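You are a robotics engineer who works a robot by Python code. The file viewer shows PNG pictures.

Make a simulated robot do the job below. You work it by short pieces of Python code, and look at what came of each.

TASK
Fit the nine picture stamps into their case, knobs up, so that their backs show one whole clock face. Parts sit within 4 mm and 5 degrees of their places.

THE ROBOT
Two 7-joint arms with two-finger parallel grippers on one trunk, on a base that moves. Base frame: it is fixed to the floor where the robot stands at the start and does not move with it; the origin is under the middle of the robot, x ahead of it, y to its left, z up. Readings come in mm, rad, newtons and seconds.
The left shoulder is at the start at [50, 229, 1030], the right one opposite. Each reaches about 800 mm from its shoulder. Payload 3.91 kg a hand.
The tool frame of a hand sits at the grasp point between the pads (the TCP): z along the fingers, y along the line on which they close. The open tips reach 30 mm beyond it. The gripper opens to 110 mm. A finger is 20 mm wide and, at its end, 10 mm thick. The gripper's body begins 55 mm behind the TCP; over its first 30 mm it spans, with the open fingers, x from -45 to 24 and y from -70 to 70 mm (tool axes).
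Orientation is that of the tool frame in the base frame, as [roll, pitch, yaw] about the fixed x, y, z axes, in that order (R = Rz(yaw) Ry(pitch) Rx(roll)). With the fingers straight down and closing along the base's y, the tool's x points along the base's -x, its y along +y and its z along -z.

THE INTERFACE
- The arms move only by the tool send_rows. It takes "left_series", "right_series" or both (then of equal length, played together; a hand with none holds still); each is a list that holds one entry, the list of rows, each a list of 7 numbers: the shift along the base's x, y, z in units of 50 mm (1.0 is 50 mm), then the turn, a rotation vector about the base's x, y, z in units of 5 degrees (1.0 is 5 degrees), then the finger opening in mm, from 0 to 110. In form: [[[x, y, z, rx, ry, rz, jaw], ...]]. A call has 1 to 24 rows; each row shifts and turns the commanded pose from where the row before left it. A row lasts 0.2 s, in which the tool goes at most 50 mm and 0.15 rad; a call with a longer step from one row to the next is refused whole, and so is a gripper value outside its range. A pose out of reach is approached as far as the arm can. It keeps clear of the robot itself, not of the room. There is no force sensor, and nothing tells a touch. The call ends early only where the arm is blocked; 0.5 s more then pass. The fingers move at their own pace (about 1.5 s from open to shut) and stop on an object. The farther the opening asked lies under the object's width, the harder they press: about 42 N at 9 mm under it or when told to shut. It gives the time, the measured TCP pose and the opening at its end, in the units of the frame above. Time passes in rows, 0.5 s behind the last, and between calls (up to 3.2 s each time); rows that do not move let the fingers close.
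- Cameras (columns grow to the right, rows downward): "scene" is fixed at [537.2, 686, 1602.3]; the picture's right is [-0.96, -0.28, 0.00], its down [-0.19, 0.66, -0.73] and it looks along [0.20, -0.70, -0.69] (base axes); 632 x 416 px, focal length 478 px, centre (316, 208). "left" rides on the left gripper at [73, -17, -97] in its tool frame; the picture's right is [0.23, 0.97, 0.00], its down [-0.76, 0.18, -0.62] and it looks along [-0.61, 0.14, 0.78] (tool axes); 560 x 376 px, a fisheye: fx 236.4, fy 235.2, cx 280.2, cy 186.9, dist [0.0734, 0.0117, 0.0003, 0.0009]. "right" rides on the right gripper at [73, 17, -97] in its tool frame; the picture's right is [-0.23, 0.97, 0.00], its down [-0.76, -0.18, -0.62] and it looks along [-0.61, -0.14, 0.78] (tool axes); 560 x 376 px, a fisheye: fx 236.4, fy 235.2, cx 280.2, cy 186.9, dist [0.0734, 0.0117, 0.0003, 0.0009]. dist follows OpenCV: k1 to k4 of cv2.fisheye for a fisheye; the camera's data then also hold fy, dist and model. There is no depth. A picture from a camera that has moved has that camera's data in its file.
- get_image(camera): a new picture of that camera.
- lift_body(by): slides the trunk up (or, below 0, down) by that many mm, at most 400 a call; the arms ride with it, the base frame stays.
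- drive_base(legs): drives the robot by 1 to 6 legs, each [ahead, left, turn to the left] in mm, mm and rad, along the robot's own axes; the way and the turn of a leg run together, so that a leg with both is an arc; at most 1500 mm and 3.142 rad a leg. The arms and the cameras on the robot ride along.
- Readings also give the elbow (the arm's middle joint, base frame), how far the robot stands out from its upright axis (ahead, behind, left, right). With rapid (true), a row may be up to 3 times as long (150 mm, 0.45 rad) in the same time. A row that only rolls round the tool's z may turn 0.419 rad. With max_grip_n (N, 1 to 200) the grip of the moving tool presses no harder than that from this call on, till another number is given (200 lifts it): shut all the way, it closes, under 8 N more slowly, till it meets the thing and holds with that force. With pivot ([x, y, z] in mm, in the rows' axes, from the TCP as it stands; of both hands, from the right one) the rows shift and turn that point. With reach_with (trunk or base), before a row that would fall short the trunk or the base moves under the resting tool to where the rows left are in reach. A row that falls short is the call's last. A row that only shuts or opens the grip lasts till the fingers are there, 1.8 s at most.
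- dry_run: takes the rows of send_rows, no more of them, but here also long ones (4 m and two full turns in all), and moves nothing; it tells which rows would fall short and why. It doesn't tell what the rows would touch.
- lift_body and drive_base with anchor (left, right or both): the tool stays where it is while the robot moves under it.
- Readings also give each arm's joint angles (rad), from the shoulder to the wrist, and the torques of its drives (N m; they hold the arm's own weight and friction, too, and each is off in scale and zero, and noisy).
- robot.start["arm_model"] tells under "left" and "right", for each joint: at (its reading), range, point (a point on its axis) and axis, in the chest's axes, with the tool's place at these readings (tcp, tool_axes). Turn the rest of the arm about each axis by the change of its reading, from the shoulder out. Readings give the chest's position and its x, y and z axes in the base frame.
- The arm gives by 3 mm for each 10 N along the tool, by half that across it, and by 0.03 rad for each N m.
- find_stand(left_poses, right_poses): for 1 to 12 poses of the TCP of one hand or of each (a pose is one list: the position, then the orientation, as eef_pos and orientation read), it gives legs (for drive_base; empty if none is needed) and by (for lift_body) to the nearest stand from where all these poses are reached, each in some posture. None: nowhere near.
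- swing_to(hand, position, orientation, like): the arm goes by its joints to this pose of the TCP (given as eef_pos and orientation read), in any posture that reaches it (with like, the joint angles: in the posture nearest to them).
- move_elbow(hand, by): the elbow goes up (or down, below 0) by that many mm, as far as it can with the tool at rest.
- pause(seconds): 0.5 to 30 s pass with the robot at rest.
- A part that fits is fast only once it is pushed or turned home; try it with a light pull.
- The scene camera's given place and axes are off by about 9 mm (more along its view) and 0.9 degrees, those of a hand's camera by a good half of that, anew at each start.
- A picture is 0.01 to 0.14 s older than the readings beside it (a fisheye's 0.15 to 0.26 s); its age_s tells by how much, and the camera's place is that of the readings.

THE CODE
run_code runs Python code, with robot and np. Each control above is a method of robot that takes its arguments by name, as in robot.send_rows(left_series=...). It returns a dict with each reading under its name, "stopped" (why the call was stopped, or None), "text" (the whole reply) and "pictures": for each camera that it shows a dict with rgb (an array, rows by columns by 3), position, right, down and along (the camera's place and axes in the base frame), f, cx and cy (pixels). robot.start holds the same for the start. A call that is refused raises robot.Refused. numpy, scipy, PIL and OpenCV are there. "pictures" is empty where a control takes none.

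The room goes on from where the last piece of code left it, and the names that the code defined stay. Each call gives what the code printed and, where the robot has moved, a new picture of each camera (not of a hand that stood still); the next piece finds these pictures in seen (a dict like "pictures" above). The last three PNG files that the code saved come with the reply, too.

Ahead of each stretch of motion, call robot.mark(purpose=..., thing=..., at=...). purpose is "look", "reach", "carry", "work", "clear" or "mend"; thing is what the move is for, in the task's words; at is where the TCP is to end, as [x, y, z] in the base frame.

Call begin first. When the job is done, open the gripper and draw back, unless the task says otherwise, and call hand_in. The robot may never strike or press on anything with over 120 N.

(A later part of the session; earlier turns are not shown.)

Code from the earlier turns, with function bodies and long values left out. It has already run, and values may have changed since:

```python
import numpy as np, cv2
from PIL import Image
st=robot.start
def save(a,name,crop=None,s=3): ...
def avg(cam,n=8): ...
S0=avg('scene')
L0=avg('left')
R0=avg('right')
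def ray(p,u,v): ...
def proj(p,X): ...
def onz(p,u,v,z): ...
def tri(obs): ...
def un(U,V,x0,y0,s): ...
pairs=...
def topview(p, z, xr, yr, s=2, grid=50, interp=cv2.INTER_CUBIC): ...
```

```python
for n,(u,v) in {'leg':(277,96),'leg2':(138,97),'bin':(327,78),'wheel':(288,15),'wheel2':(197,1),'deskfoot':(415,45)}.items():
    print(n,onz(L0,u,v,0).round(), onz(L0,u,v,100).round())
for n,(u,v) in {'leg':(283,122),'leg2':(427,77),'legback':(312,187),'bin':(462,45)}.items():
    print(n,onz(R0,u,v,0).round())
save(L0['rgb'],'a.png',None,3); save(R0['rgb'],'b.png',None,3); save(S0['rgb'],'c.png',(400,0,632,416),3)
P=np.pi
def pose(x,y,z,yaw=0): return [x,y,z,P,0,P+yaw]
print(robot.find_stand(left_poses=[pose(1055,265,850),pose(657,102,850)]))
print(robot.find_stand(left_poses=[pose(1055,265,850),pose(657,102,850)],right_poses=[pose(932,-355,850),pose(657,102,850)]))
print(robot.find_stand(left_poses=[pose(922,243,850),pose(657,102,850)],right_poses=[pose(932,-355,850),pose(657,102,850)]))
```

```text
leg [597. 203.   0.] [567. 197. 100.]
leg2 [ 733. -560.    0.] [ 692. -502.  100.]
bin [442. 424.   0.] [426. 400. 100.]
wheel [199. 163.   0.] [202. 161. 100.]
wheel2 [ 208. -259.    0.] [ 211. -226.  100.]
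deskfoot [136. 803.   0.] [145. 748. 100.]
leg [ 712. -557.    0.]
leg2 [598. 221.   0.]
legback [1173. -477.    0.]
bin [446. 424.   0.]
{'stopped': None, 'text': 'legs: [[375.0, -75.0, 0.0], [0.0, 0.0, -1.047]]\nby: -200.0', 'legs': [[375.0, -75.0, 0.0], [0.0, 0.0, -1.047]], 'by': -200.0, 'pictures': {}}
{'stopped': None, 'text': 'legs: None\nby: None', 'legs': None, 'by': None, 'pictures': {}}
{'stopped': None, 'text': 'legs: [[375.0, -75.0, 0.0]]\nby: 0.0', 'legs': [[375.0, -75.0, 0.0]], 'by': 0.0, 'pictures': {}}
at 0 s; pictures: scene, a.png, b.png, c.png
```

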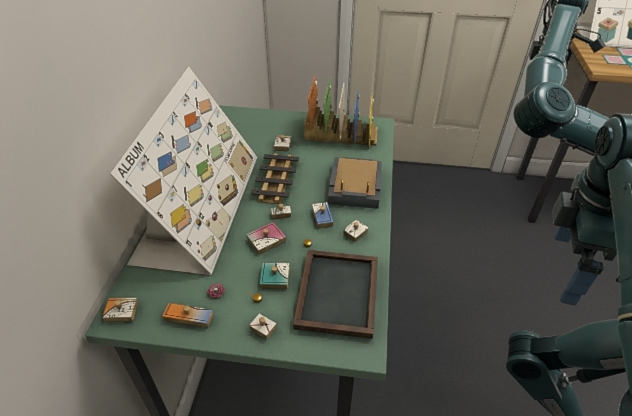

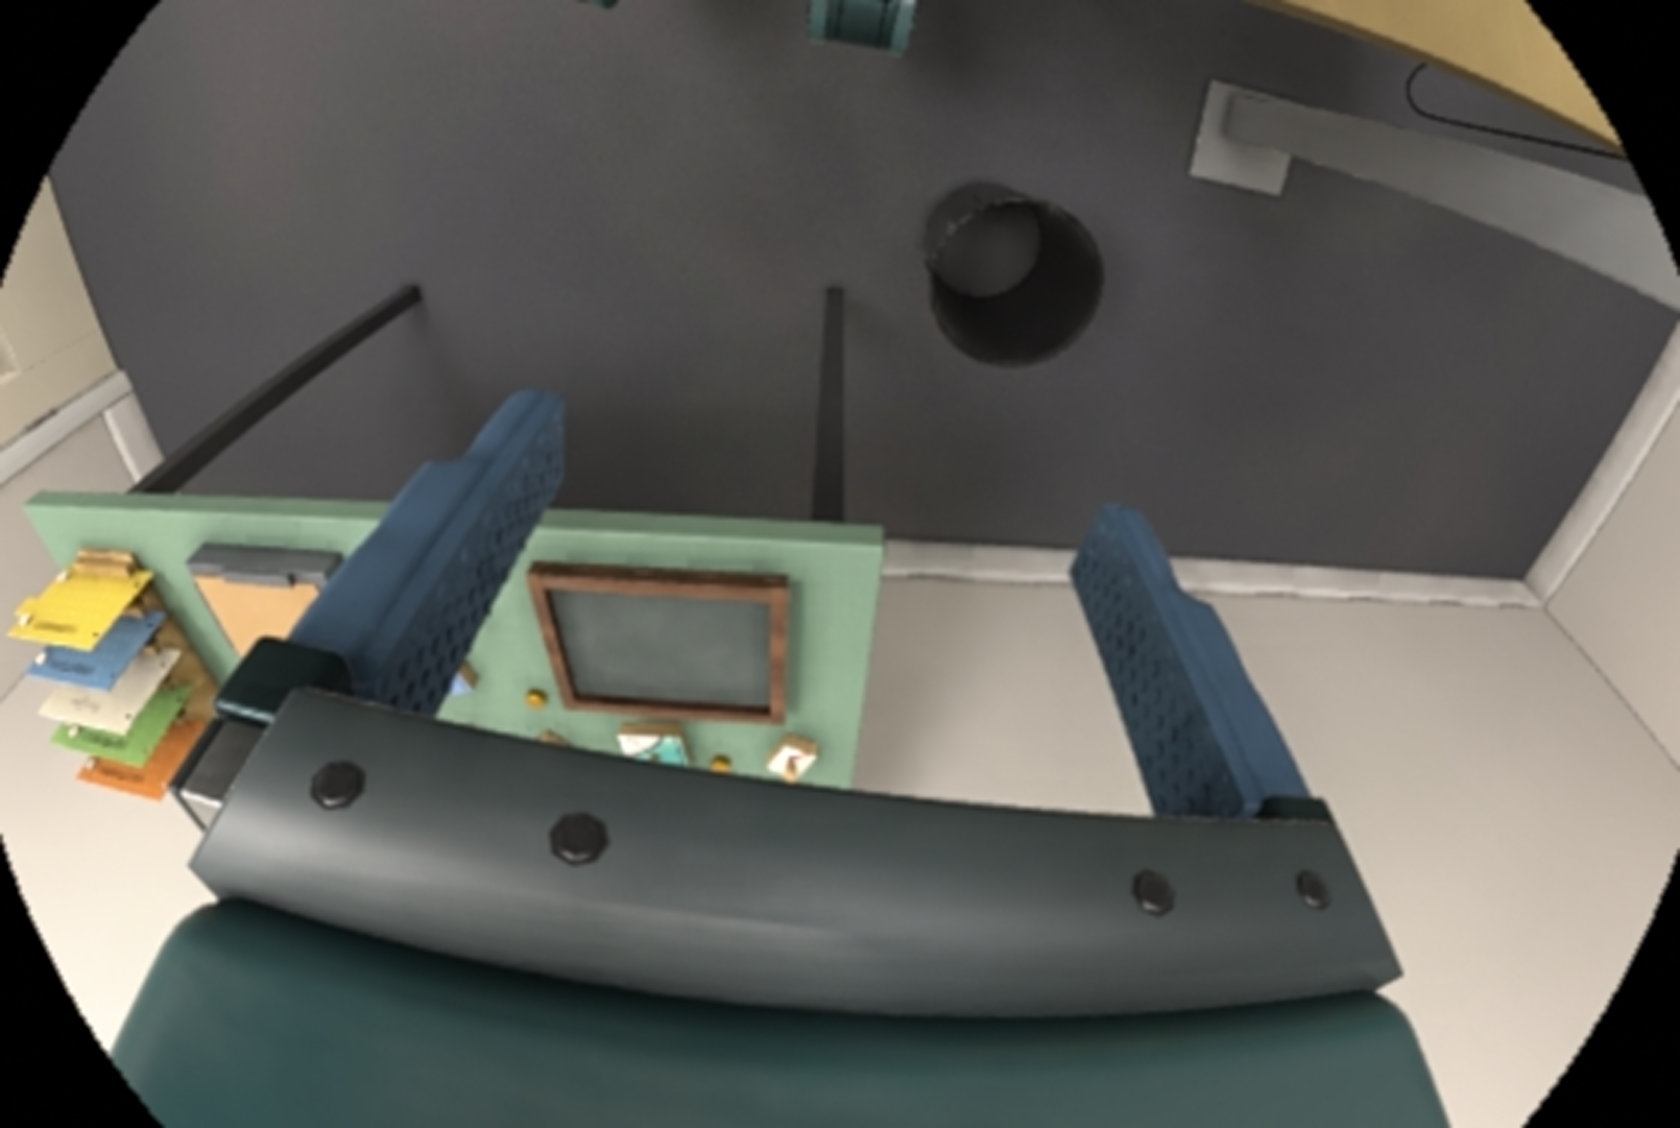

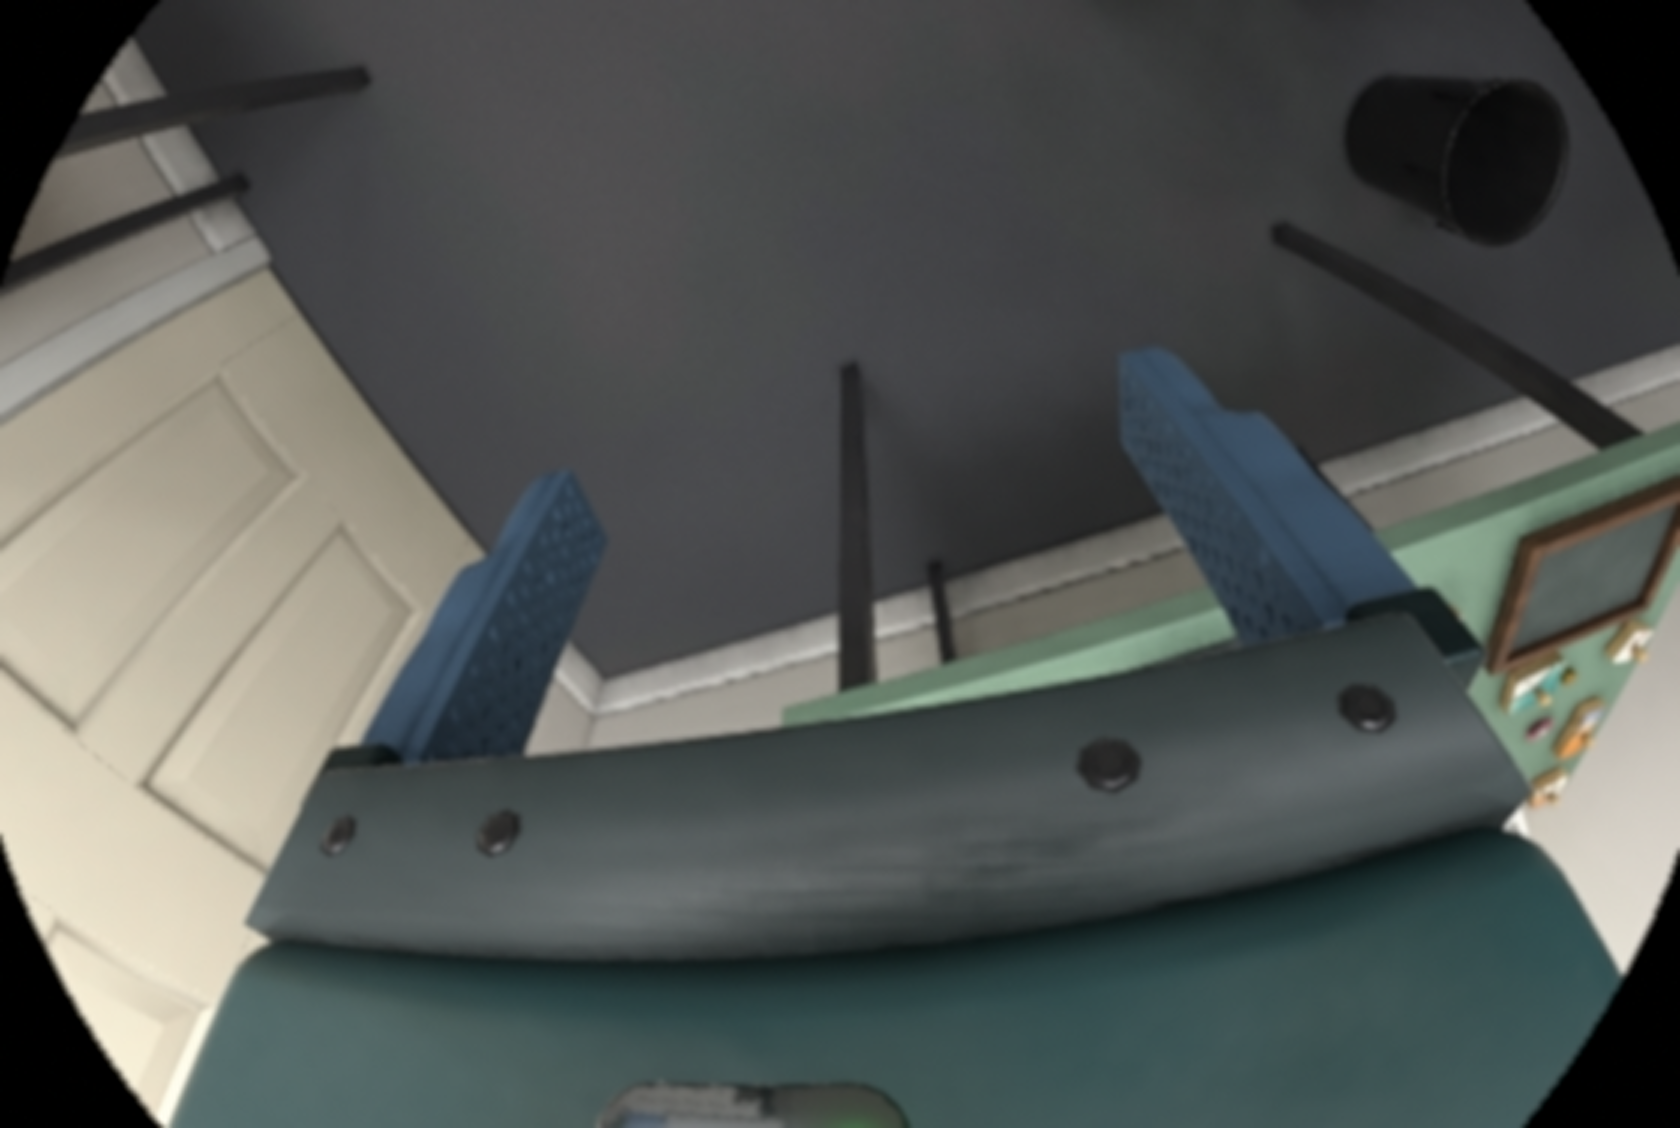

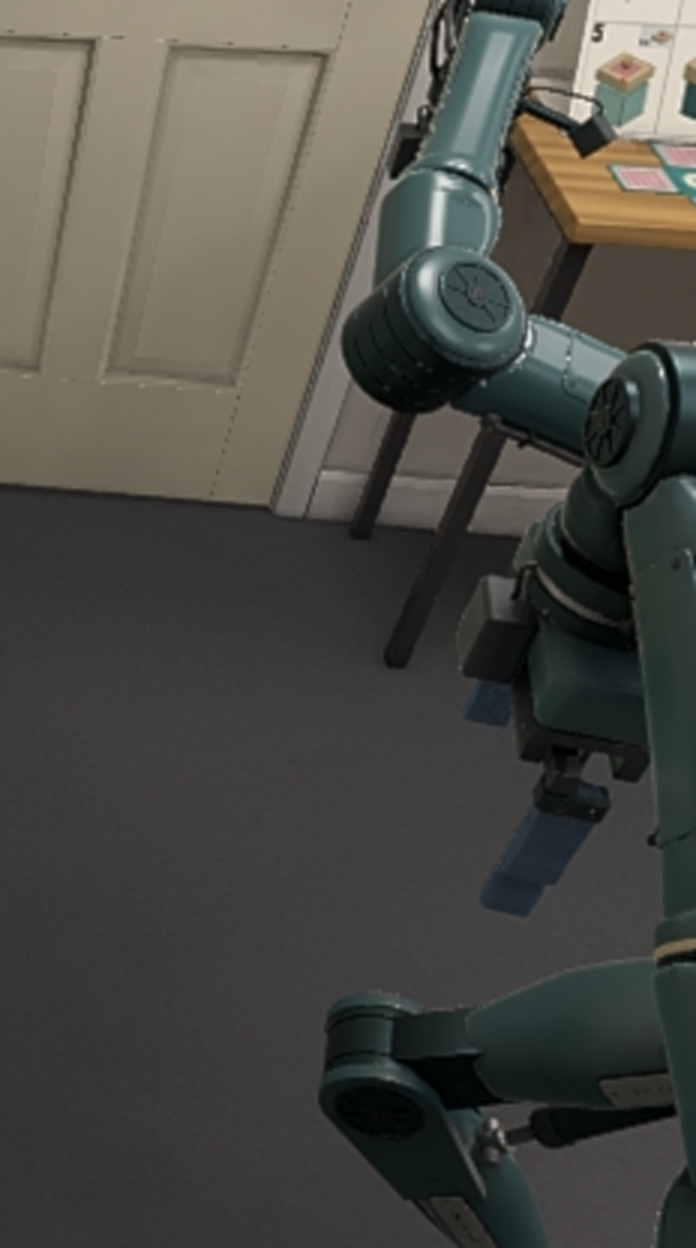

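```python
for U,V in [(890,541),(1200,560),(1525,581)]:
    print('wall L',onz(L0,*un(U,V,0,0,3),0).round())
for U,V in [(605,677),(830,615),(1100,531),(1350,460),(1650,352)]:
    print('wall R',onz(R0,*un(U,V,0,0,3),0).round())
print('yellow',tri([(S0,*un(1413,217,90,50,5)),(L0,*un(15,357,0,140,5))]))
print('orange',tri([(S0,*un(1127,132,90,50,5)),(L0,*un(130,595,0,140,5))]))
for n,(U,V) in {'poster bl':(655,473),'base back':(237,426),'table back':(30,778),'table front':(1530,965)}.items(): print(n,onz(S0,*un(U,V,80,180,5),800).round())
print('poster br',onz(S0,*un(838,540,90,50,5),800).round(), 'table far', onz(S0,*un(1522,345,90,50,5),800).round())
# poster top-left lies in the vertical plane through its bottom-left corner
bl=onz(S0,*un(655,473,80,180,5),800); e=np.array([-np.sin(.14),np.cos(.14),0])
d=ray(S0,*un(104,615,90,50,5)); print('poster tl',(S0['position']+d*((bl-S0['position'])@e)/(d@e)).round())
from scipy.spatial.transform import Rotation as Rot
from scipy.optimize import least_squares
AM=st['arm_model']
def fk(h,q):
    m=AM[h];R=np.eye(3);t=np.zeros(3);pts=[]
    for i in range(7):
        a=np.array(m['axis'][i]);a=a/np.linalg.norm(a);p=np.array(m['point'][i])
        pts.append(R@p+t)
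        Ri=Rot.from_rotvec(a*(q[i]-m['at'][i])).as_matrix()
        t=R@(p-Ri@p)+t;R=R@Ri
    return R@np.array(m['tcp'])+t,R@np.array(m['tool_axes']).T,pts
def Rtool(yaw,lean=0):
    return Rot.from_euler('z',yaw,degrees=True).as_matrix()@np.diag([-1.,1,-1])@Rot.from_euler('y',lean,degrees=True).as_matrix()
def ik(h,p,R,base,q0=None):
    bx,by,bh,bz=base
    Rb=Rot.from_euler('z',bh,degrees=True).as_matrix()
    pl=Rb.T@(np.array(p)-[bx,by,bz]);Rl=Rb.T@R
    rg=np.array(AM[h]['range']);mid=rg.mean(1);half=(rg[:,1]-rg[:,0])/2
    best=None
    for q00 in ([q0] if q0 is not None else [np.r_[AM[h]['at'][:6],j] for j in(-2,0,2)]):
        def res(q):
            a,b,_=fk(h,q);return np.r_[a-pl,200*Rot.from_matrix(b@Rl.T).as_rotvec(),((q-mid)/half)**3]
        r=least_squares(res,np.clip(q00,rg[:,0]+.01,rg[:,1]-.01),bounds=(rg[:,0],rg[:,1]),max_nfev=60)
        if best is None or r.cost<best.cost:best=r
    q=best.x;a,b,pts=fk(h,q)
    return q,np.linalg.norm(best.fun[:6]),np.min(half-abs(q-mid)),Rb@pts[3]+[bx,by,bz]
np.set_printoptions(precision=2,suppress=True,linewidth=160)
for base in [(375,-75,0,1030),(410,-50,0,1030),(400,-60,-10,1030),(400,-60,-10,1130)]:
    print(base)
    for n,p,yaw,lean in [('A',(1058,262,855),100,0),('A20',(1048,260,853),190,20),('A20',(1048,260,853),190,-20),('slotB',(665,170,855),90,0),('slotG',(603,140,855),90,0),('slotG',(603,140,855),180,0),('slotA',(690,130,855),270,0)]:
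        print(' ',n,yaw,lean,*ik('left',p,Rtool(yaw,lean),base))
```

```text
wall L [1098.  442.    0.]
wall L [ 981. 1162.    0.]
wall L [ 789. 2317.    0.]
wall R [ 1351. -1323.     0.]
wall R [1268. -729.    0.]
wall R [1169. -132.    0.]
wall R [1103.  437.    0.]
wall R [ 944. 1309.    0.]
yellow (array([ 714.37003705, -517.02226576,  918.89419407]), [np.float64(6.673218971333619), np.float64(6.673218971333549)])
orange (array([ 876.50747735, -496.21923819,  957.60991175]), [np.float64(6.132929048851602), np.float64(6.132929048851568)])
poster bl [931. 129. 800.]
base back [1117.  155.  800.]
table back [1097.  330.  800.]
table front [533. 248. 800.]
poster br [ 983. -281.  800.] table far [ 652. -579.  800.]
poster tl [1073.  149. 1062.]
(375, -75, 0, 1030)
  A 100 0 [ 1.59  0.23 -1.48  0.13 -1.67  1.52 -1.5 ] 22.546655569923864 0.09674228437507537 [ 731.09  206.31 1037.12]
  A20 190 20 [ 1.58  0.61 -1.59  0.9  -1.71  1.25  0.49] 0.0009196343066738358 0.7530524073134659 [ 690.76  314.74 1032.9 ]
  A20 190 -20 [ 1.58  0.23 -1.51  0.13 -1.62  1.72  0.07] 63.16270093742172 0.09624849462166929 [ 731.12  206.31 1035.33]
  slotB 90 0 [ 1.69  1.26 -1.64  2.46 -1.51  1.57 -0.37] 0.009566651026576315 0.050729090486733686 [ 538.72  442.75 1042.79]
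  slotG 90 0 [ 2.19  1.06 -2.17  2.51 -1.31  1.35 -0.25] 34.60468834034626 4.440892098500626e-16 [ 567.13  415.71 1118.23]
  slotG 180 0 [ 2.19  1.06 -2.17  2.51 -1.31  1.35  1.32] 34.571023861381974 4.440892098500626e-16 [ 567.03  415.71 1118.4 ]
  slotA 270 0 [ 1.81  1.05 -1.77  2.37 -1.48  1.49  2.87] 0.010911240335691179 0.12732181667460907 [ 591.9   413.44 1066.21]
(410, -50, 0, 1030)
  A 100 0 [ 1.61  0.35 -1.65  0.44 -1.49  1.58 -1.31] 0.012843327679291094 0.40604998102812684 [ 757.45  267.75 1041.06]
  A20 190 20 [ 1.6   0.71 -1.62  1.18 -1.75  1.28  0.68] 0.001008618217381386 0.7315084531674156 [ 707.51  366.54 1036.46]
  A20 190 -20 [ 1.58  0.21 -1.55  0.13 -1.56  1.81  0.1 ] 35.03375771282162 0.09648779313875822 [ 767.5   222.64 1033.87]
  slotB 90 0 [ 1.93  1.15 -1.88  2.51 -1.42  1.48 -0.24] 15.223968355979805 4.440892098500626e-16 [ 596.32  454.48 1074.79]
  slotG 90 0 [ 2.24  0.82 -2.19  2.51 -1.19  1.23 -0.13] 56.79627568706543 4.440892098500626e-16 [ 642.36  394.97 1158.76]
  slotG 180 0 [ 2.24  0.82 -2.2   2.51 -1.19  1.23  1.44] 56.77146339705996 4.440892098500626e-16 [ 642.11  394.68 1159.58]
  slotA 270 0 [ 2.29  0.84 -2.26  2.48 -1.36  1.15  3.  ] 0.04133426613549987 4.440892098500626e-16 [ 632.36  400.39 1163.24]
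(400, -60, -10, 1030)
  A 100 0 [ 1.65  0.74 -1.71  0.79 -1.47  1.56 -1.18] 0.0025762045190793397 0.44986896334165993 [ 760.69  306.4  1047.07]
  A20 190 20 [ 1.57  1.01 -1.57  1.34 -1.79  1.3   0.7 ] 0.0011703716201962085 0.7025708915885474 [ 710.87  374.21 1030.1 ]
  A20 190 -20 [ 1.58  0.42 -1.53  0.13 -1.59  1.87  0.06] 16.53133838630658 0.09686099214937549 [ 794.47  213.08 1032.4 ]
  slotB 90 0 [ 0.45  1.24 -0.28  2.51 -1.47  1.95 -0.29] 36.10235180961252 4.440892098500626e-16 [601.82 432.65 942.4 ]
  slotG 90 0 [ 2.5   1.03 -2.54  2.51 -1.13  1.26 -0.27] 81.14831964529124 4.440892098500626e-16 [ 646.22  393.36 1155.75]
  slotG 180 0 [ 2.5   1.03 -2.54  2.51 -1.13  1.26  1.3 ] 81.11826048741888 4.440892098500626e-16 [ 646.11  393.47 1155.69]
  slotA 270 0 [ 2.03  1.23 -1.99  2.51 -1.41  1.48  2.99] 16.989290160811546 4.440892098500626e-16 [ 648.94  419.02 1076.45]
(400, -60, -10, 1130)
  A 100 0 [ 1.43  0.71 -1.6   0.72 -1.55  1.41 -1.21] 0.00192294355457923 0.6000882162607806 [ 763.47  297.6  1093.5 ]
  A20 190 20 [ 1.33  0.98 -1.51  1.28 -1.89  1.12  0.73] 0.0011113846276827133 0.8821889552480933 [ 713.13  367.26 1085.66]
  A20 190 -20 [ 1.41  0.42 -1.56  0.13 -1.52  1.69  0.06] 21.76938907005217 0.0967209395003028 [ 791.02  212.42 1083.37]
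  slotB 90 0 [ 0.04  1.27 -0.39  2.51 -1.95  1.65 -0.39] 23.156817476486776 4.440892098500626e-16 [ 562.38  441.78 1030.49]
  slotG 90 0 [ 1.95  1.01 -2.57  2.51 -1.77  1.04  0.  ] 63.757889264010046 4.440892098500626e-16 [ 698.73  380.53 1179.55]
  slotG 180 0 [ 1.95  1.01 -2.57  2.51 -1.77  1.05  1.57] 63.72778546610191 4.440892098500626e-16 [ 698.55  380.71 1179.48]
  slotA 270 0 [ 0.63  1.19 -0.98  2.51 -1.98  1.64  2.95] 5.123855397144781 4.440892098500626e-16 [ 621.57  420.02 1031.84]
at 0 s; pictures: none, as the robot has not moved
```

```python
import time
C0={'A':(1058,268),'B':(925,241),'C':(775,225),'D':(796,101),'E':(850,5),'F':(845,-83),'G':(749,-101),'H':(660,-72),'I':(934,-351)}
tiles=[]
for k,(x,y) in C0.items():
    im=topview(S0,818,(x-55,x+55),(y-55,y+55),4.5,0,cv2.INTER_LANCZOS4);cv2.putText(im,k,(5,25),0,1,(255,255,0),2);tiles.append(im)
Image.fromarray(np.vstack([np.hstack(tiles[i:i+3]) for i in(0,3,6)])).save('a.png')
```

```text
at 0 s; pictures: a.png
```

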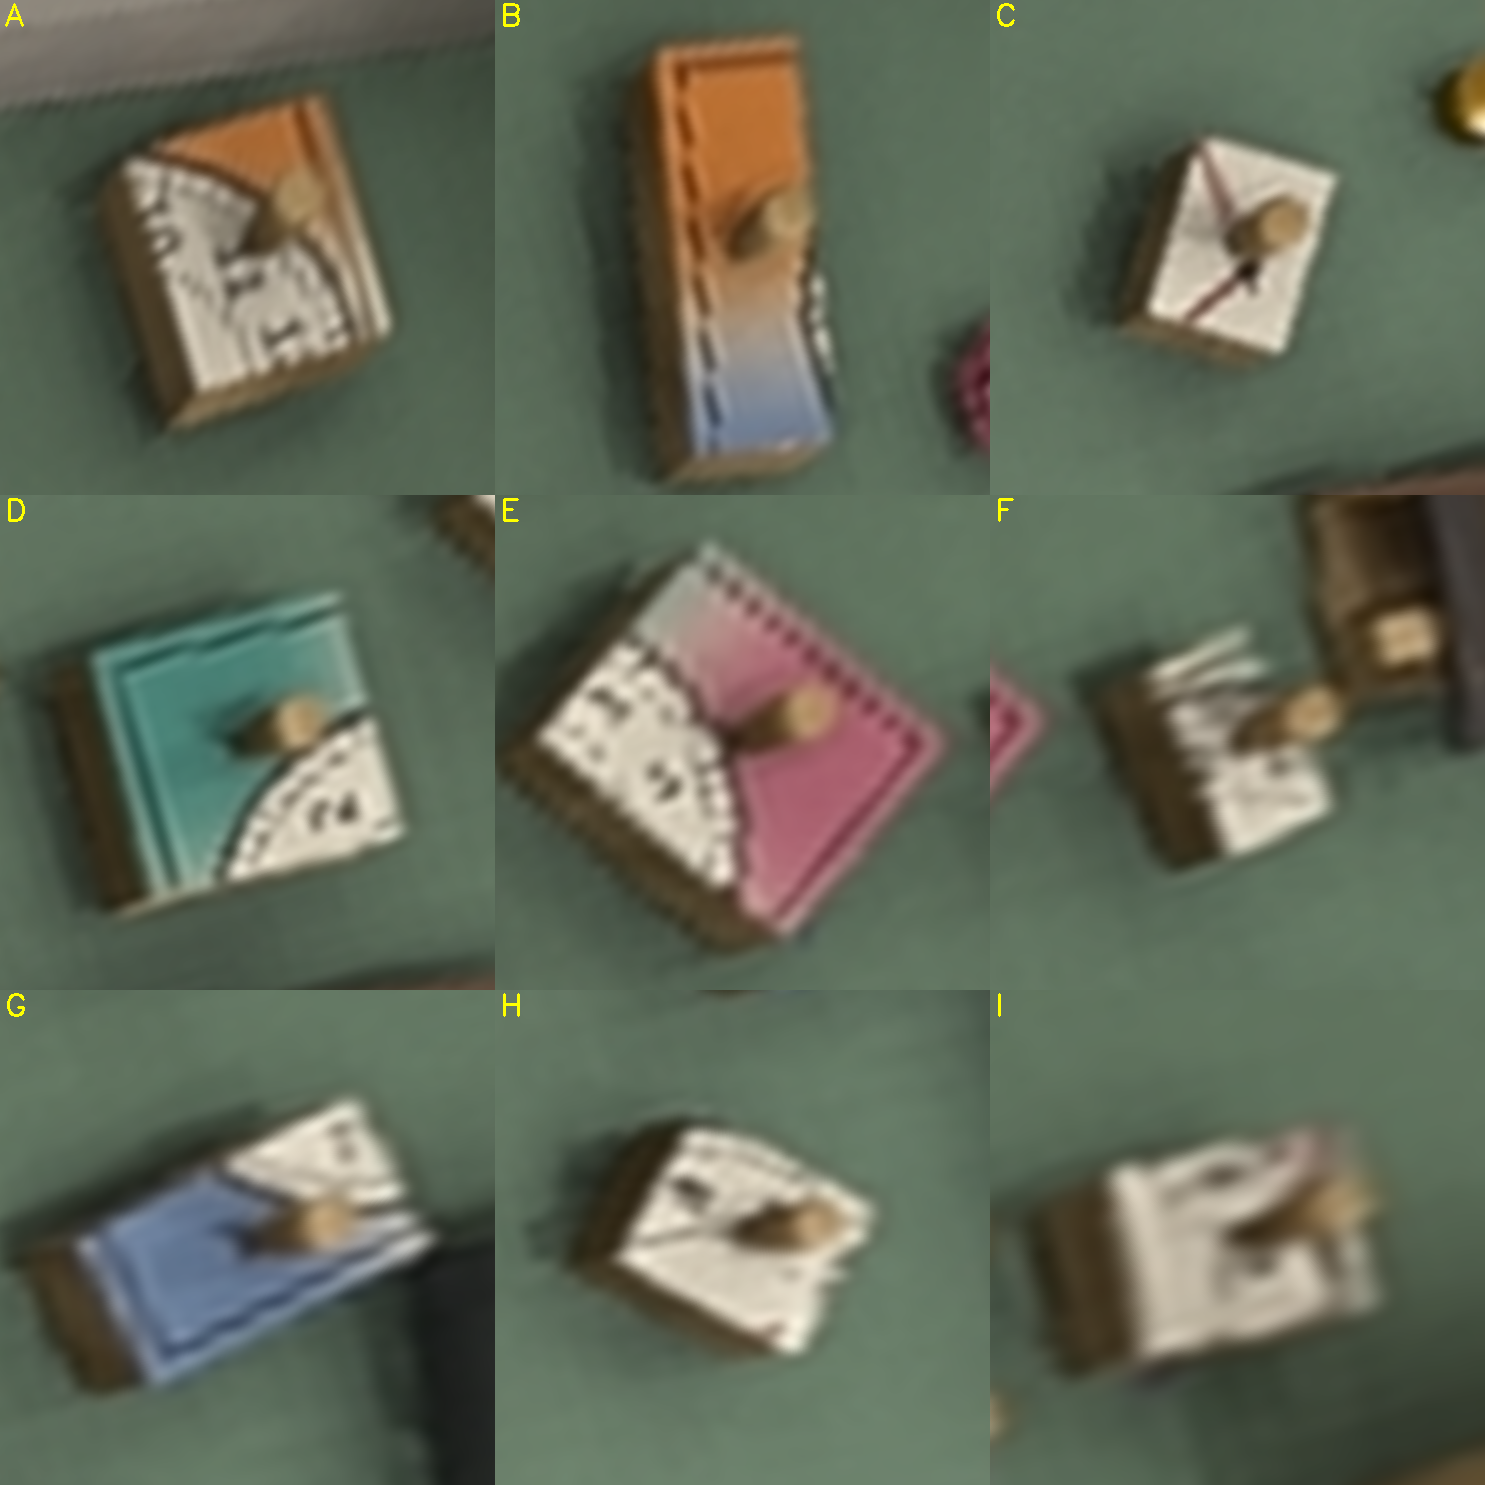

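```python
th=np.radians(8.2);ex=np.array([np.cos(th),np.sin(th)]);ey=np.array([-np.sin(th),np.cos(th)])
cc=np.array([660,103.])
lay={'B':(16,45),'A':(58,24),'F':(97,24),'D':(137,28),'H':(51,69),'C':(90,61),'G':(35,108),'I':(90,99),'E':(137,90)}
slot={k:cc+ex*(62.5-v)+ey*(82.5-u) for k,(u,v) in lay.items()}
plan=[('left','B',90,4,0),('left','A',175,82,24),('left','D',200,-95,0),('left','E',140,-42,0),('left','F',110,-17,0),('left','H',70,122,0),('left','C',180,-65,0),('right','I',270,-93,0),('right','G',200,-16,0)]
for base in [(350,-60,0,1100),(350,-90,0,1100)]:
    print(base)
    for h,k,yaw,d,lean in plan:
        for nm,p,y in (('pick',C0[k],yaw),('place',slot[k],yaw+d)):
            R=Rtool(y,lean);P3=np.r_[p,824]-R[:,2]*30
            q,e,m,el=ik(h,P3,R,base)
            print(' ',h,k,nm,q,round(e,1),round(m,2),el.round())
```

```text
(350, -60, 0, 1100)
  left B pick [ 1.53  0.7  -1.69  1.16 -1.54  1.43 -1.12] 0.0 0.58 [ 650.  353. 1087.]
  left B place [ 1.44  1.15 -1.65  2.34 -1.75  1.47 -0.29] 0.0 0.17 [ 544.  443. 1079.]
  left A pick [ 1.41  0.54 -1.5   0.73 -1.7   1.05  0.12] 0.0 0.7 [ 672.  312. 1058.]
  left A place [ 1.71  0.59 -2.    2.21 -1.76  1.63  2.96] 0.0 0.04 [ 666.  327. 1129.]
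  left D pick [ 1.57  0.71 -1.75  1.82 -1.61  1.4   1.46] 0.0 0.61 [ 647.  357. 1097.]
  left D place [ 1.6   0.67 -1.8   2.14 -1.67  1.38  0.17] 0.0 0.37 [ 656.  345. 1102.]
  left E pick [ 1.58  0.35 -1.77  1.45 -1.54  1.38  0.4 ] 0.0 0.63 [ 698.  258. 1100.]
  left E place [ 1.6   0.64 -1.83  2.33 -1.72  1.38  0.27] 0.0 0.18 [ 660.  339. 1103.]
  left F pick [ 1.57  0.1  -1.75  1.27 -1.52  1.4  -0.06] 0.0 0.5 [ 710.  181. 1095.]
  left F place [ 1.56  0.82 -1.77  2.19 -1.69  1.41 -0.13] 0.0 0.32 [ 627.  381. 1095.]
  left H pick [ 1.64  0.21 -1.82  2.02 -1.61  1.33 -0.12] 0.0 0.5 [ 707.  216. 1118.]
  left H place [ 1.49  1.02 -1.72  2.4  -1.76  1.46  1.61] 0.0 0.11 [ 578.  423. 1082.]
  left C pick [ 1.49  1.08 -1.65  1.92 -1.66  1.44  0.84] 0.0 0.57 [ 562.  433. 1085.]
  left C place [ 1.55  0.85 -1.78  2.33 -1.73  1.42  0.35] 0.0 0.19 [ 619.  389. 1092.]
  right I pick [ 1.21 -0.36  1.05  1.1   2.05  1.74 -2.18] 0.0 0.04 [ 680. -195. 1004.]
  right I place [ 2.02 -0.4   2.57  2.51  1.69  1.61 -1.9 ] 357.3 0.0 [ 668. -178. 1212.]
  right G pick [ 1.4  -0.4   2.57  0.03  0.6   1.9   0.05] 157.6 0.0 [ 683. -178. 1035.]
  right G place [ 1.96 -0.4   2.57  2.51  1.68  1.67 -2.06] 402.6 0.0 [ 674. -178. 1195.]
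(350, -90, 0, 1100)
  left B pick [ 1.52  0.74 -1.68  1.12 -1.54  1.43 -1.19] 0.0 0.58 [ 642.  333. 1086.]
  left B place [ 1.37  1.25 -1.57  2.34 -1.75  1.47 -0.41] 0.0 0.18 [ 513.  427. 1076.]
  left A pick [ 1.41  0.56 -1.48  0.66 -1.67  1.05  0.02] 0.0 0.63 [ 670.  286. 1058.]
  left A place [ 1.68  0.72 -1.97  2.25 -1.82  1.67  2.89] 0.0 0.11 [ 644.  330. 1119.]
  left D pick [ 1.56  0.8  -1.73  1.84 -1.62  1.41  1.4 ] 0.0 0.6 [ 631.  347. 1094.]
  left D place [ 1.57  0.78 -1.78  2.18 -1.69  1.4   0.1 ] 0.0 0.34 [ 635.  342. 1097.]
  left E pick [ 1.58  0.44 -1.76  1.5  -1.55  1.38  0.36] 0.0 0.62 [ 689.  253. 1099.]
  left E place [ 1.57  0.77 -1.81  2.38 -1.74  1.41  0.19] 0.0 0.13 [ 636.  341. 1096.]
  left F pick [ 1.58  0.19 -1.76  1.35 -1.52  1.39 -0.07] 0.0 0.59 [ 708.  179. 1098.]
  left F place [ 1.53  0.92 -1.74  2.21 -1.71  1.43 -0.22] 0.0 0.3 [ 602.  375. 1089.]
  left H pick [ 1.64  0.32 -1.83  2.1  -1.63  1.33 -0.14] 0.0 0.42 [ 700.  217. 1117.]
  left H place [ 1.43  1.15 -1.65  2.41 -1.77  1.47  1.49] 0.0 0.1 [ 544.  413. 1077.]
  left C pick [ 1.46  1.15 -1.61  1.89 -1.66  1.45  0.75] 0.0 0.56 [ 544.  414. 1083.]
  left C place [ 1.51  0.97 -1.74  2.35 -1.75  1.44  0.26] 0.0 0.16 [ 590.  384. 1086.]
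  right I pick [ 1.1  -0.36  0.83  1.12  2.23  1.83 -2.07] 0.0 0.04 [ 670. -223.  979.]
  right I place [ 2.01 -0.4   2.57  2.51  1.69  1.64 -1.91] 383.4 0.0 [ 670. -208. 1207.]
  right G pick [ 1.41 -0.4   2.57  0.03  0.67  1.88  0.05] 154.4 0.0 [ 683. -208. 1036.]
  right G place [ 1.95 -0.4   2.57  2.51  1.68  1.7  -2.07] 429.2 0.0 [ 675. -208. 1191.]
at 0 s; pictures: none, as the robot has not moved
```

```python
robot.mark(purpose="reach",thing="picture stamps on the table",at=[681,82,1108])
r=robot.drive_base(legs=[[365,-75,0]])
print(r['text'])
```

```text
time_s: 2.6
left_eef_pos: [677.8, 80.4, 1106.9]
left_orientation: [-3.14, 0.0, 3.138]
left_opening: 109.9
left_joint angles: [2.093, 0.717, -1.244, 1.916, -0.913, 2.011, -1.721]
left_joint torques: [6.53, -0.95, 4.62, -3.47, -0.07, 0.06, -0.11]
left_elbow: [623.6, 341.6, 1158.6]
right_eef_pos: [672.1, -553.9, 1045.3]
right_orientation: [-3.141, 0.0, 3.136]
right_opening: 110.1
right_joint angles: [1.862, -0.161, 1.18, 1.782, 1.175, 1.916, 1.393]
right_joint torques: [10.34, -0.44, -5.77, -2.23, 0.08, 0.05, -0.01]
right_elbow: [703.6, -276.2, 1127.5]
trunk travel left (down, up): [-250.0, 253.0]
robot x, y, heading: [360.8, -70.6, -0.006]
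stands out: [406.0, 295.0, 485.0, 546.0]
chest position: [362.6, -76.0, 1031.4]
chest axes: [[1.0, -0.0047, -0.0003], [0.0047, 1.0, 0.0001], [0.0003, -0.0001, 1.0]]
at 3 s; pictures: scene, right, left
```

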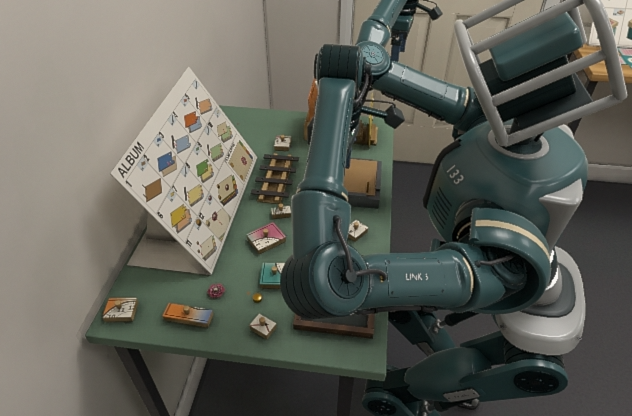

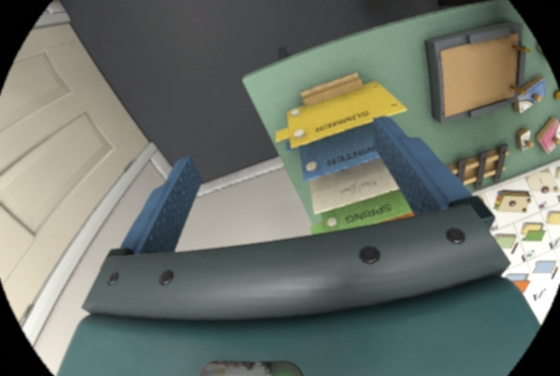

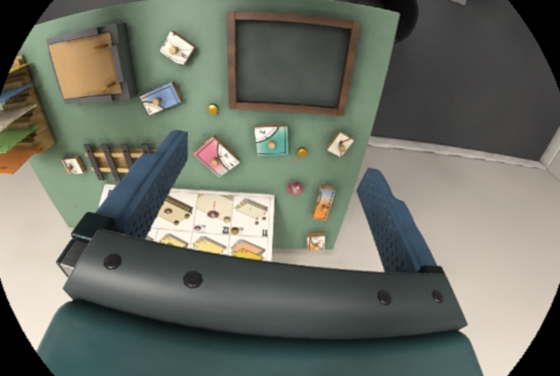

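```python
last=r
L1=avg('left'); L1['tcp']=np.array(r['left_eef_pos']); L1['rpy']=np.array(r['left_orientation'])
L0['tcp']=np.array(st['left_eef_pos']); L0['rpy']=np.array(st['left_orientation'])
print({k:v for k,v in L1.items() if k!='rgb'})
Image.fromarray(topview(L1,818,(500,1150),(-480,320),2)).save('a.png')
save(L1['rgb'],'b.png',(130,0,410,260),5)
```

```text
{'position': array([ 605.8,   64.2, 1205.1]), 'right': array([-0.22,  0.97, -0.  ]), 'down': array([0.76, 0.18, 0.62]), 'along': array([ 0.61,  0.14, -0.78]), 'f': 236.4, 'cx': 280.2, 'cy': 186.9, 'fy': 235.2, 'dist': array([0.07, 0.01, 0.  , 0.  ]), 'model': 'fisheye', 'age_s': 0.159, 'tcp': array([ 677.8,   80.4, 1106.9]), 'rpy': array([-3.14,  0.  ,  3.14])}
at 3 s; pictures: a.png, b.png
```

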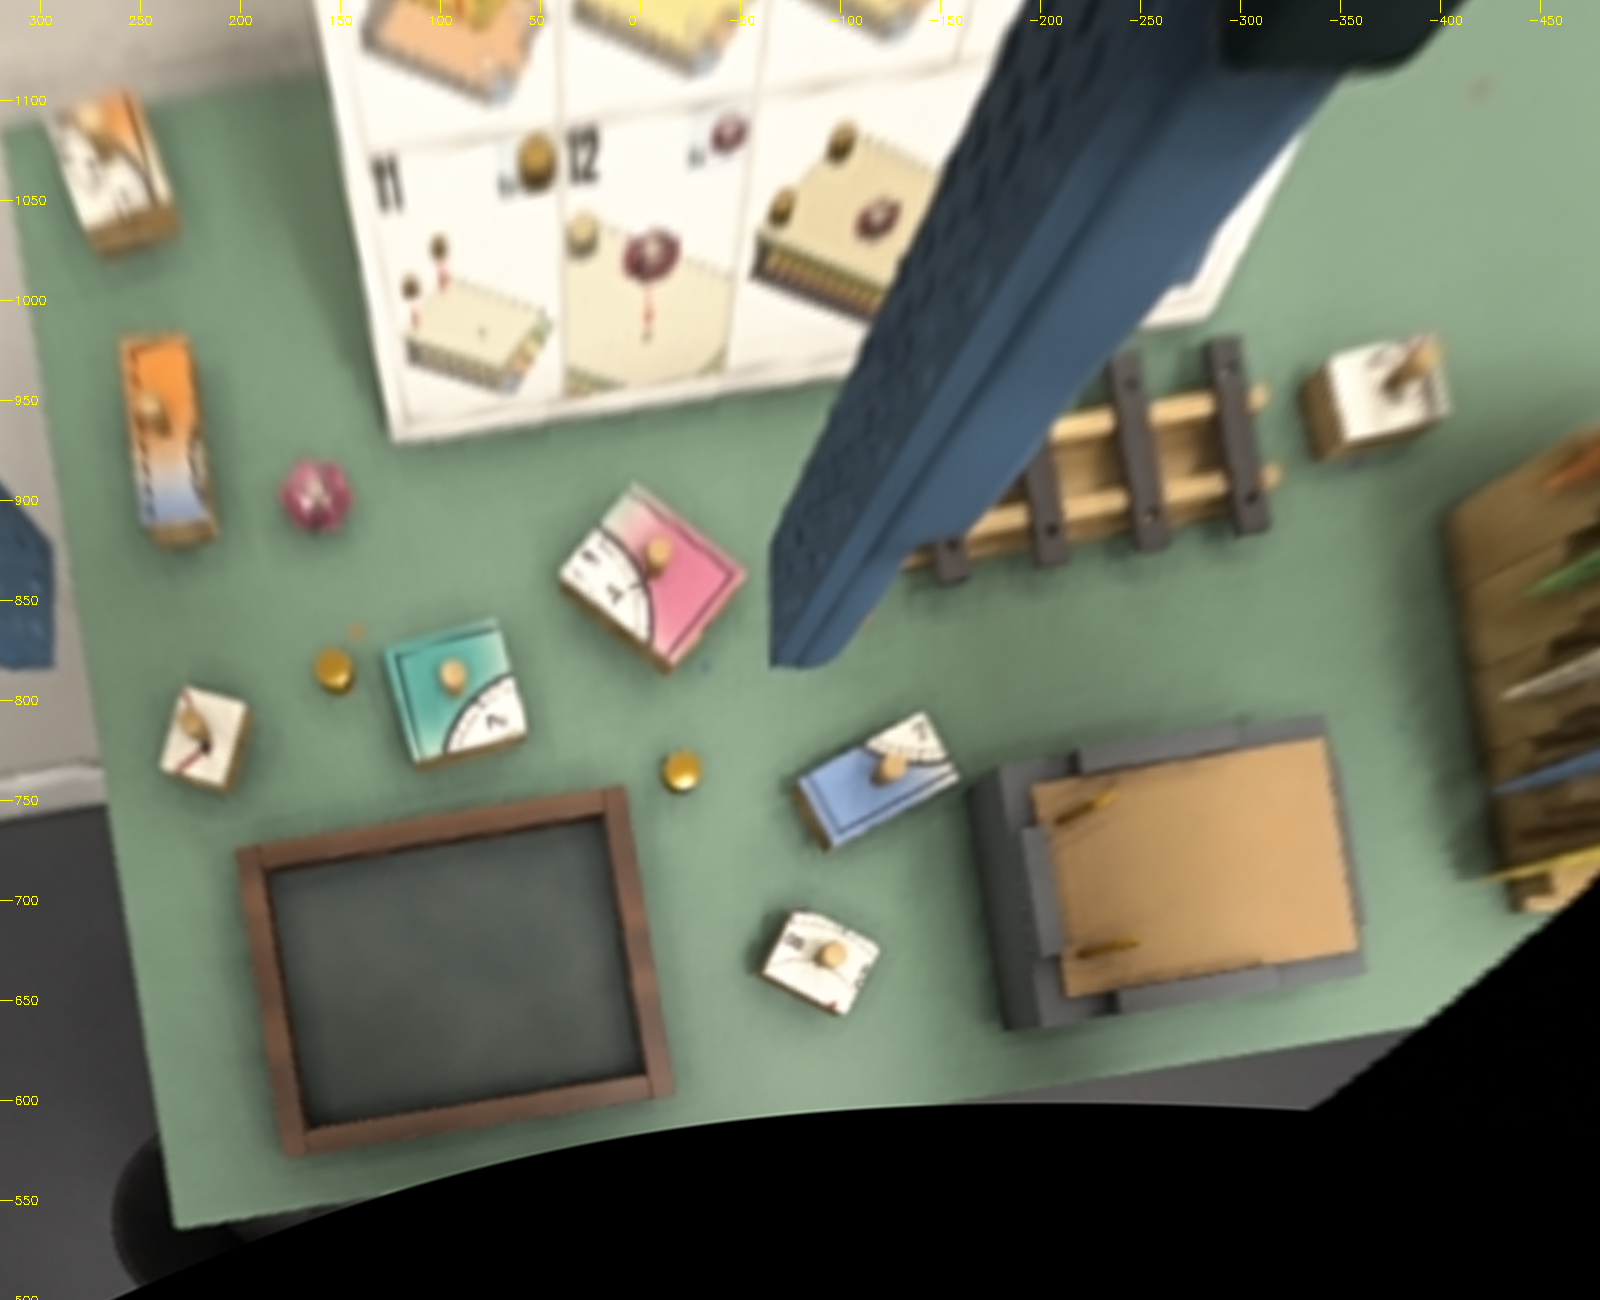

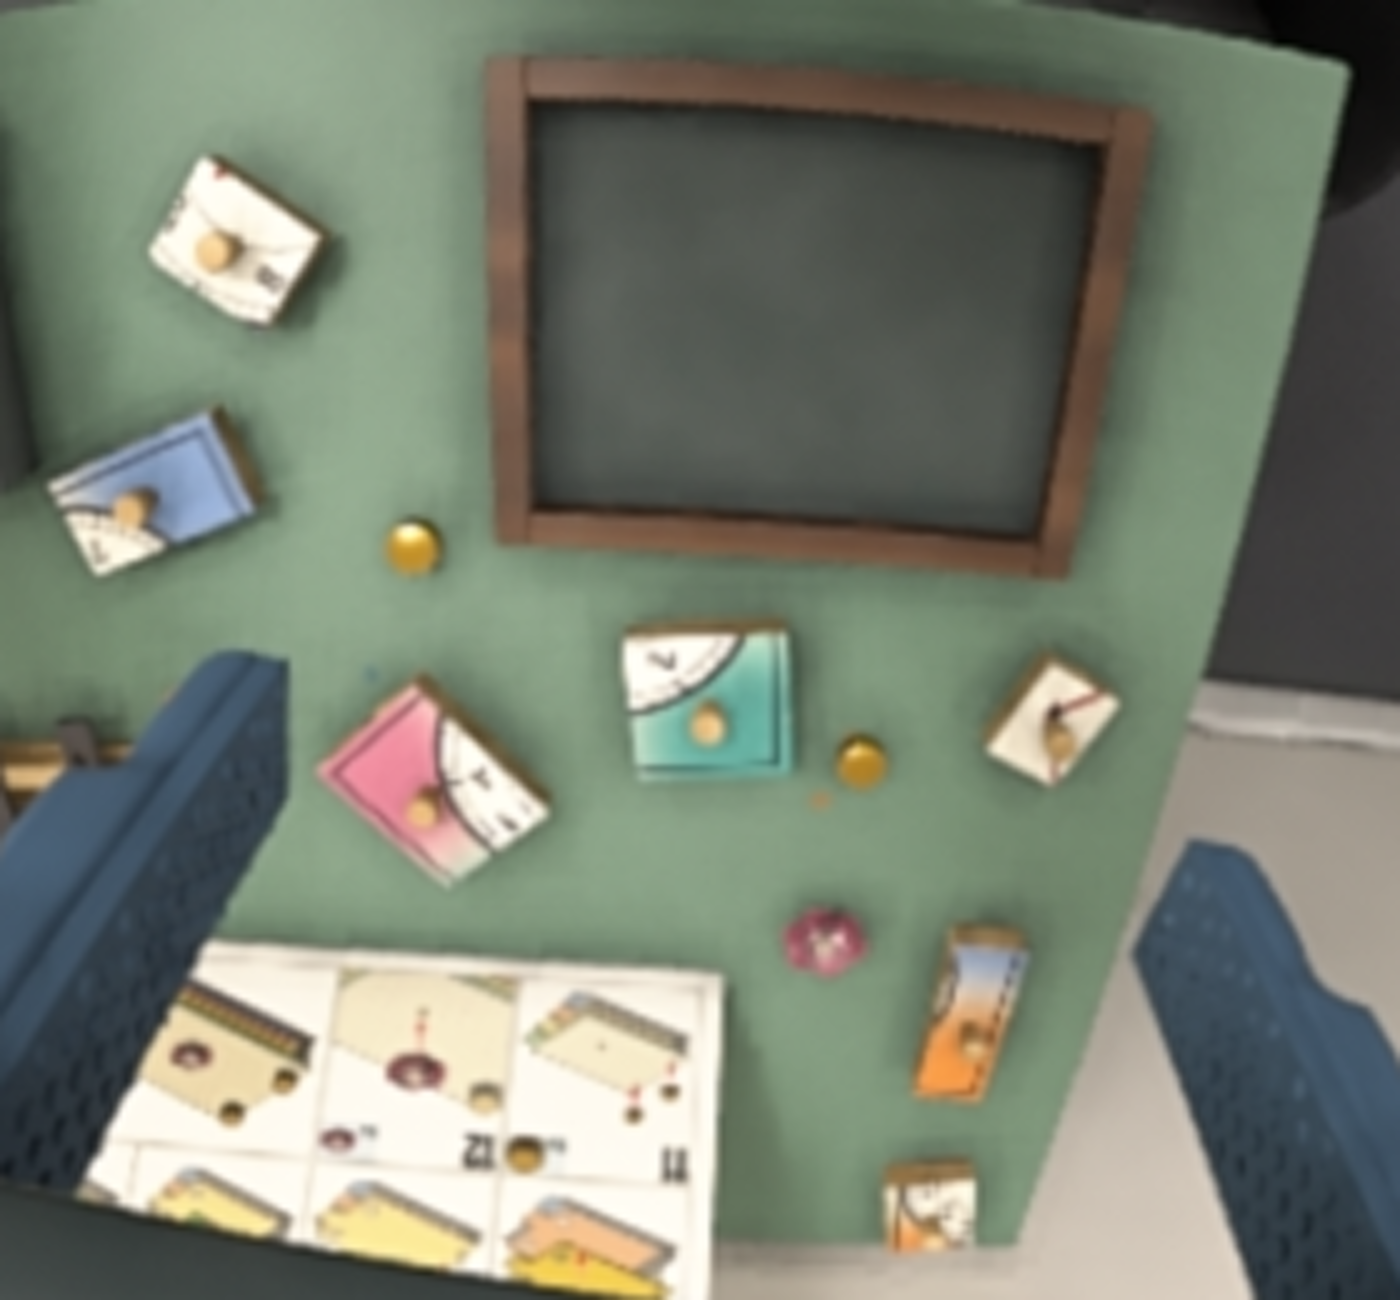

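```python
from scipy.spatial.transform import Slerp
def Rm(r): return Rot.from_euler('xyz',r['left_orientation']).as_matrix()
class Cmd: pass
cmd=Cmd(); cmd.p=np.array(last['left_eef_pos']); cmd.yaw=np.degrees(last['left_orientation'][2])-180; cmd.lean=0.; cmd.jaw=110.
def plan(wps,vmax=42,wmax=7.8,ramp=3,blend=25,jaw_at=(0,1)):
    # wps: list of (pos,yaw,lean); corners are rounded, speed ramps up and down
    pts=[np.r_[cmd.p,cmd.yaw,cmd.lean]]+[np.r_[np.array(w[0],float),w[1],w[2]] for w in wps]
    def ln(a,b): return max(np.linalg.norm(b[:3]-a[:3])/vmax,np.linalg.norm(b[3:]-a[3:])/wmax)
    dense=[pts[0]]
    for i in range(1,len(pts)):
        if i<len(pts)-1:
            a,b,c=pts[i-1],pts[i],pts[i+1]
            fa=min(.5,blend/max(np.linalg.norm(b[:3]-a[:3]),1e-6));fc=min(.5,blend/max(np.linalg.norm(c[:3]-b[:3]),1e-6))
            p0=b+(a-b)*fa;p2=b+(c-b)*fc
            for t in np.linspace(0,1,12): dense.append((1-t)**2*p0+2*t*(1-t)*b+t*t*p2)
        else: dense.append(pts[i])
    dense=np.array(dense);s=np.r_[0,np.cumsum([ln(dense[i],dense[i+1])+1e-9 for i in range(len(dense)-1)])]
    for n in range(1,80):
        w=np.array([min(1,(i+1)/(ramp+.0),(n-i)/(ramp+1.0)) for i in range(n)])
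        if w.sum()>=s[-1]:break
    ss=np.cumsum(w)/w.sum()*s[-1]
    return np.stack([np.interp(ss,s,dense[:,j]) for j in range(5)],1)
def torows(tr,jaws):
    rows=[];p=cmd.p;R=Rtool(cmd.yaw,cmd.lean)
    for t,j in zip(tr,jaws):
        R2=Rtool(t[3],t[4])
        rows.append([*((t[:3]-p)/50),*(np.degrees(Rot.from_matrix(R2@R.T).as_rotvec())/5),float(j)]);p=t[:3];R=R2
    return [[float(x) for x in r] for r in rows]
LOG=[]
def send(tr,jaws,dry=False,**kw):
    global last
    rows=torows(tr,jaws)
    if dry:
        print(len(rows),'rows',robot.dry_run(left_series=[rows[:24]])['text']);return
    for i in range(0,len(rows),24):
        last=robot.send_rows(left_series=[rows[i:i+24]],**kw)
        t=tr[min(i+23,len(tr)-1)];cmd.p=t[:3].copy();cmd.yaw=t[3];cmd.lean=t[4];cmd.jaw=jaws[min(i+23,len(tr)-1)]
        if last['stopped']:print('STOPPED',last['text']);break
    status()
def status():
    e=np.array(last['left_eef_pos'])-cmd.p;re=np.degrees(Rot.from_matrix(Rm(last)@Rtool(cmd.yaw,cmd.lean).T).as_rotvec())
    LOG.append((cmd.p.copy(),cmd.yaw,e,re))
    print('t',last['time_s'],'tcp',last['left_eef_pos'],'err',e,'rot err',re,'open',last['left_opening'],'\n q',last['left_joint angles'],'elbow',last['left_elbow'],'chest',last['chest position'])
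def go(wps,jaw=None,dry=False,grip=None,**kw):
    tr=plan(wps,**kw);j=cmd.jaw if jaw is None else jaw
    send(tr,[j]*len(tr),dry,**({'max_grip_n':grip} if grip else {}))
V={'L0':L0,'L1':L1}
def snap(name,n=4):
    p=avg('left',n);p['tcp']=np.array(last['left_eef_pos']);p['rpy']=np.array(last['left_orientation']);p['open']=last['left_opening'];p['cmd']=(cmd.p.copy(),cmd.yaw,cmd.lean);V[name]=p;return p
w=[((930,235,935),95,0)]
go(w,40,dry=True)
robot.mark(purpose="reach",thing="long orange-blue picture stamp",at=[930,235,935])
go(w,40)
p=snap('B1');save(p['rgb'],'a.png',None,3)
```

```text
15 rows every row is in reach
t 6.2 tcp [930.0, 234.4, 937.2] err [ 0.  -0.6  2.2] rot err [-0.19  0.19 -0.03] open 39.9 
 q [1.911, 0.712, -1.855, 1.155, -1.309, 1.623, -1.068] elbow [652.3, 341.1, 1107.8] chest [361.6, -76.5, 1029.2]
at 6 s; pictures: scene, left, a.png
```

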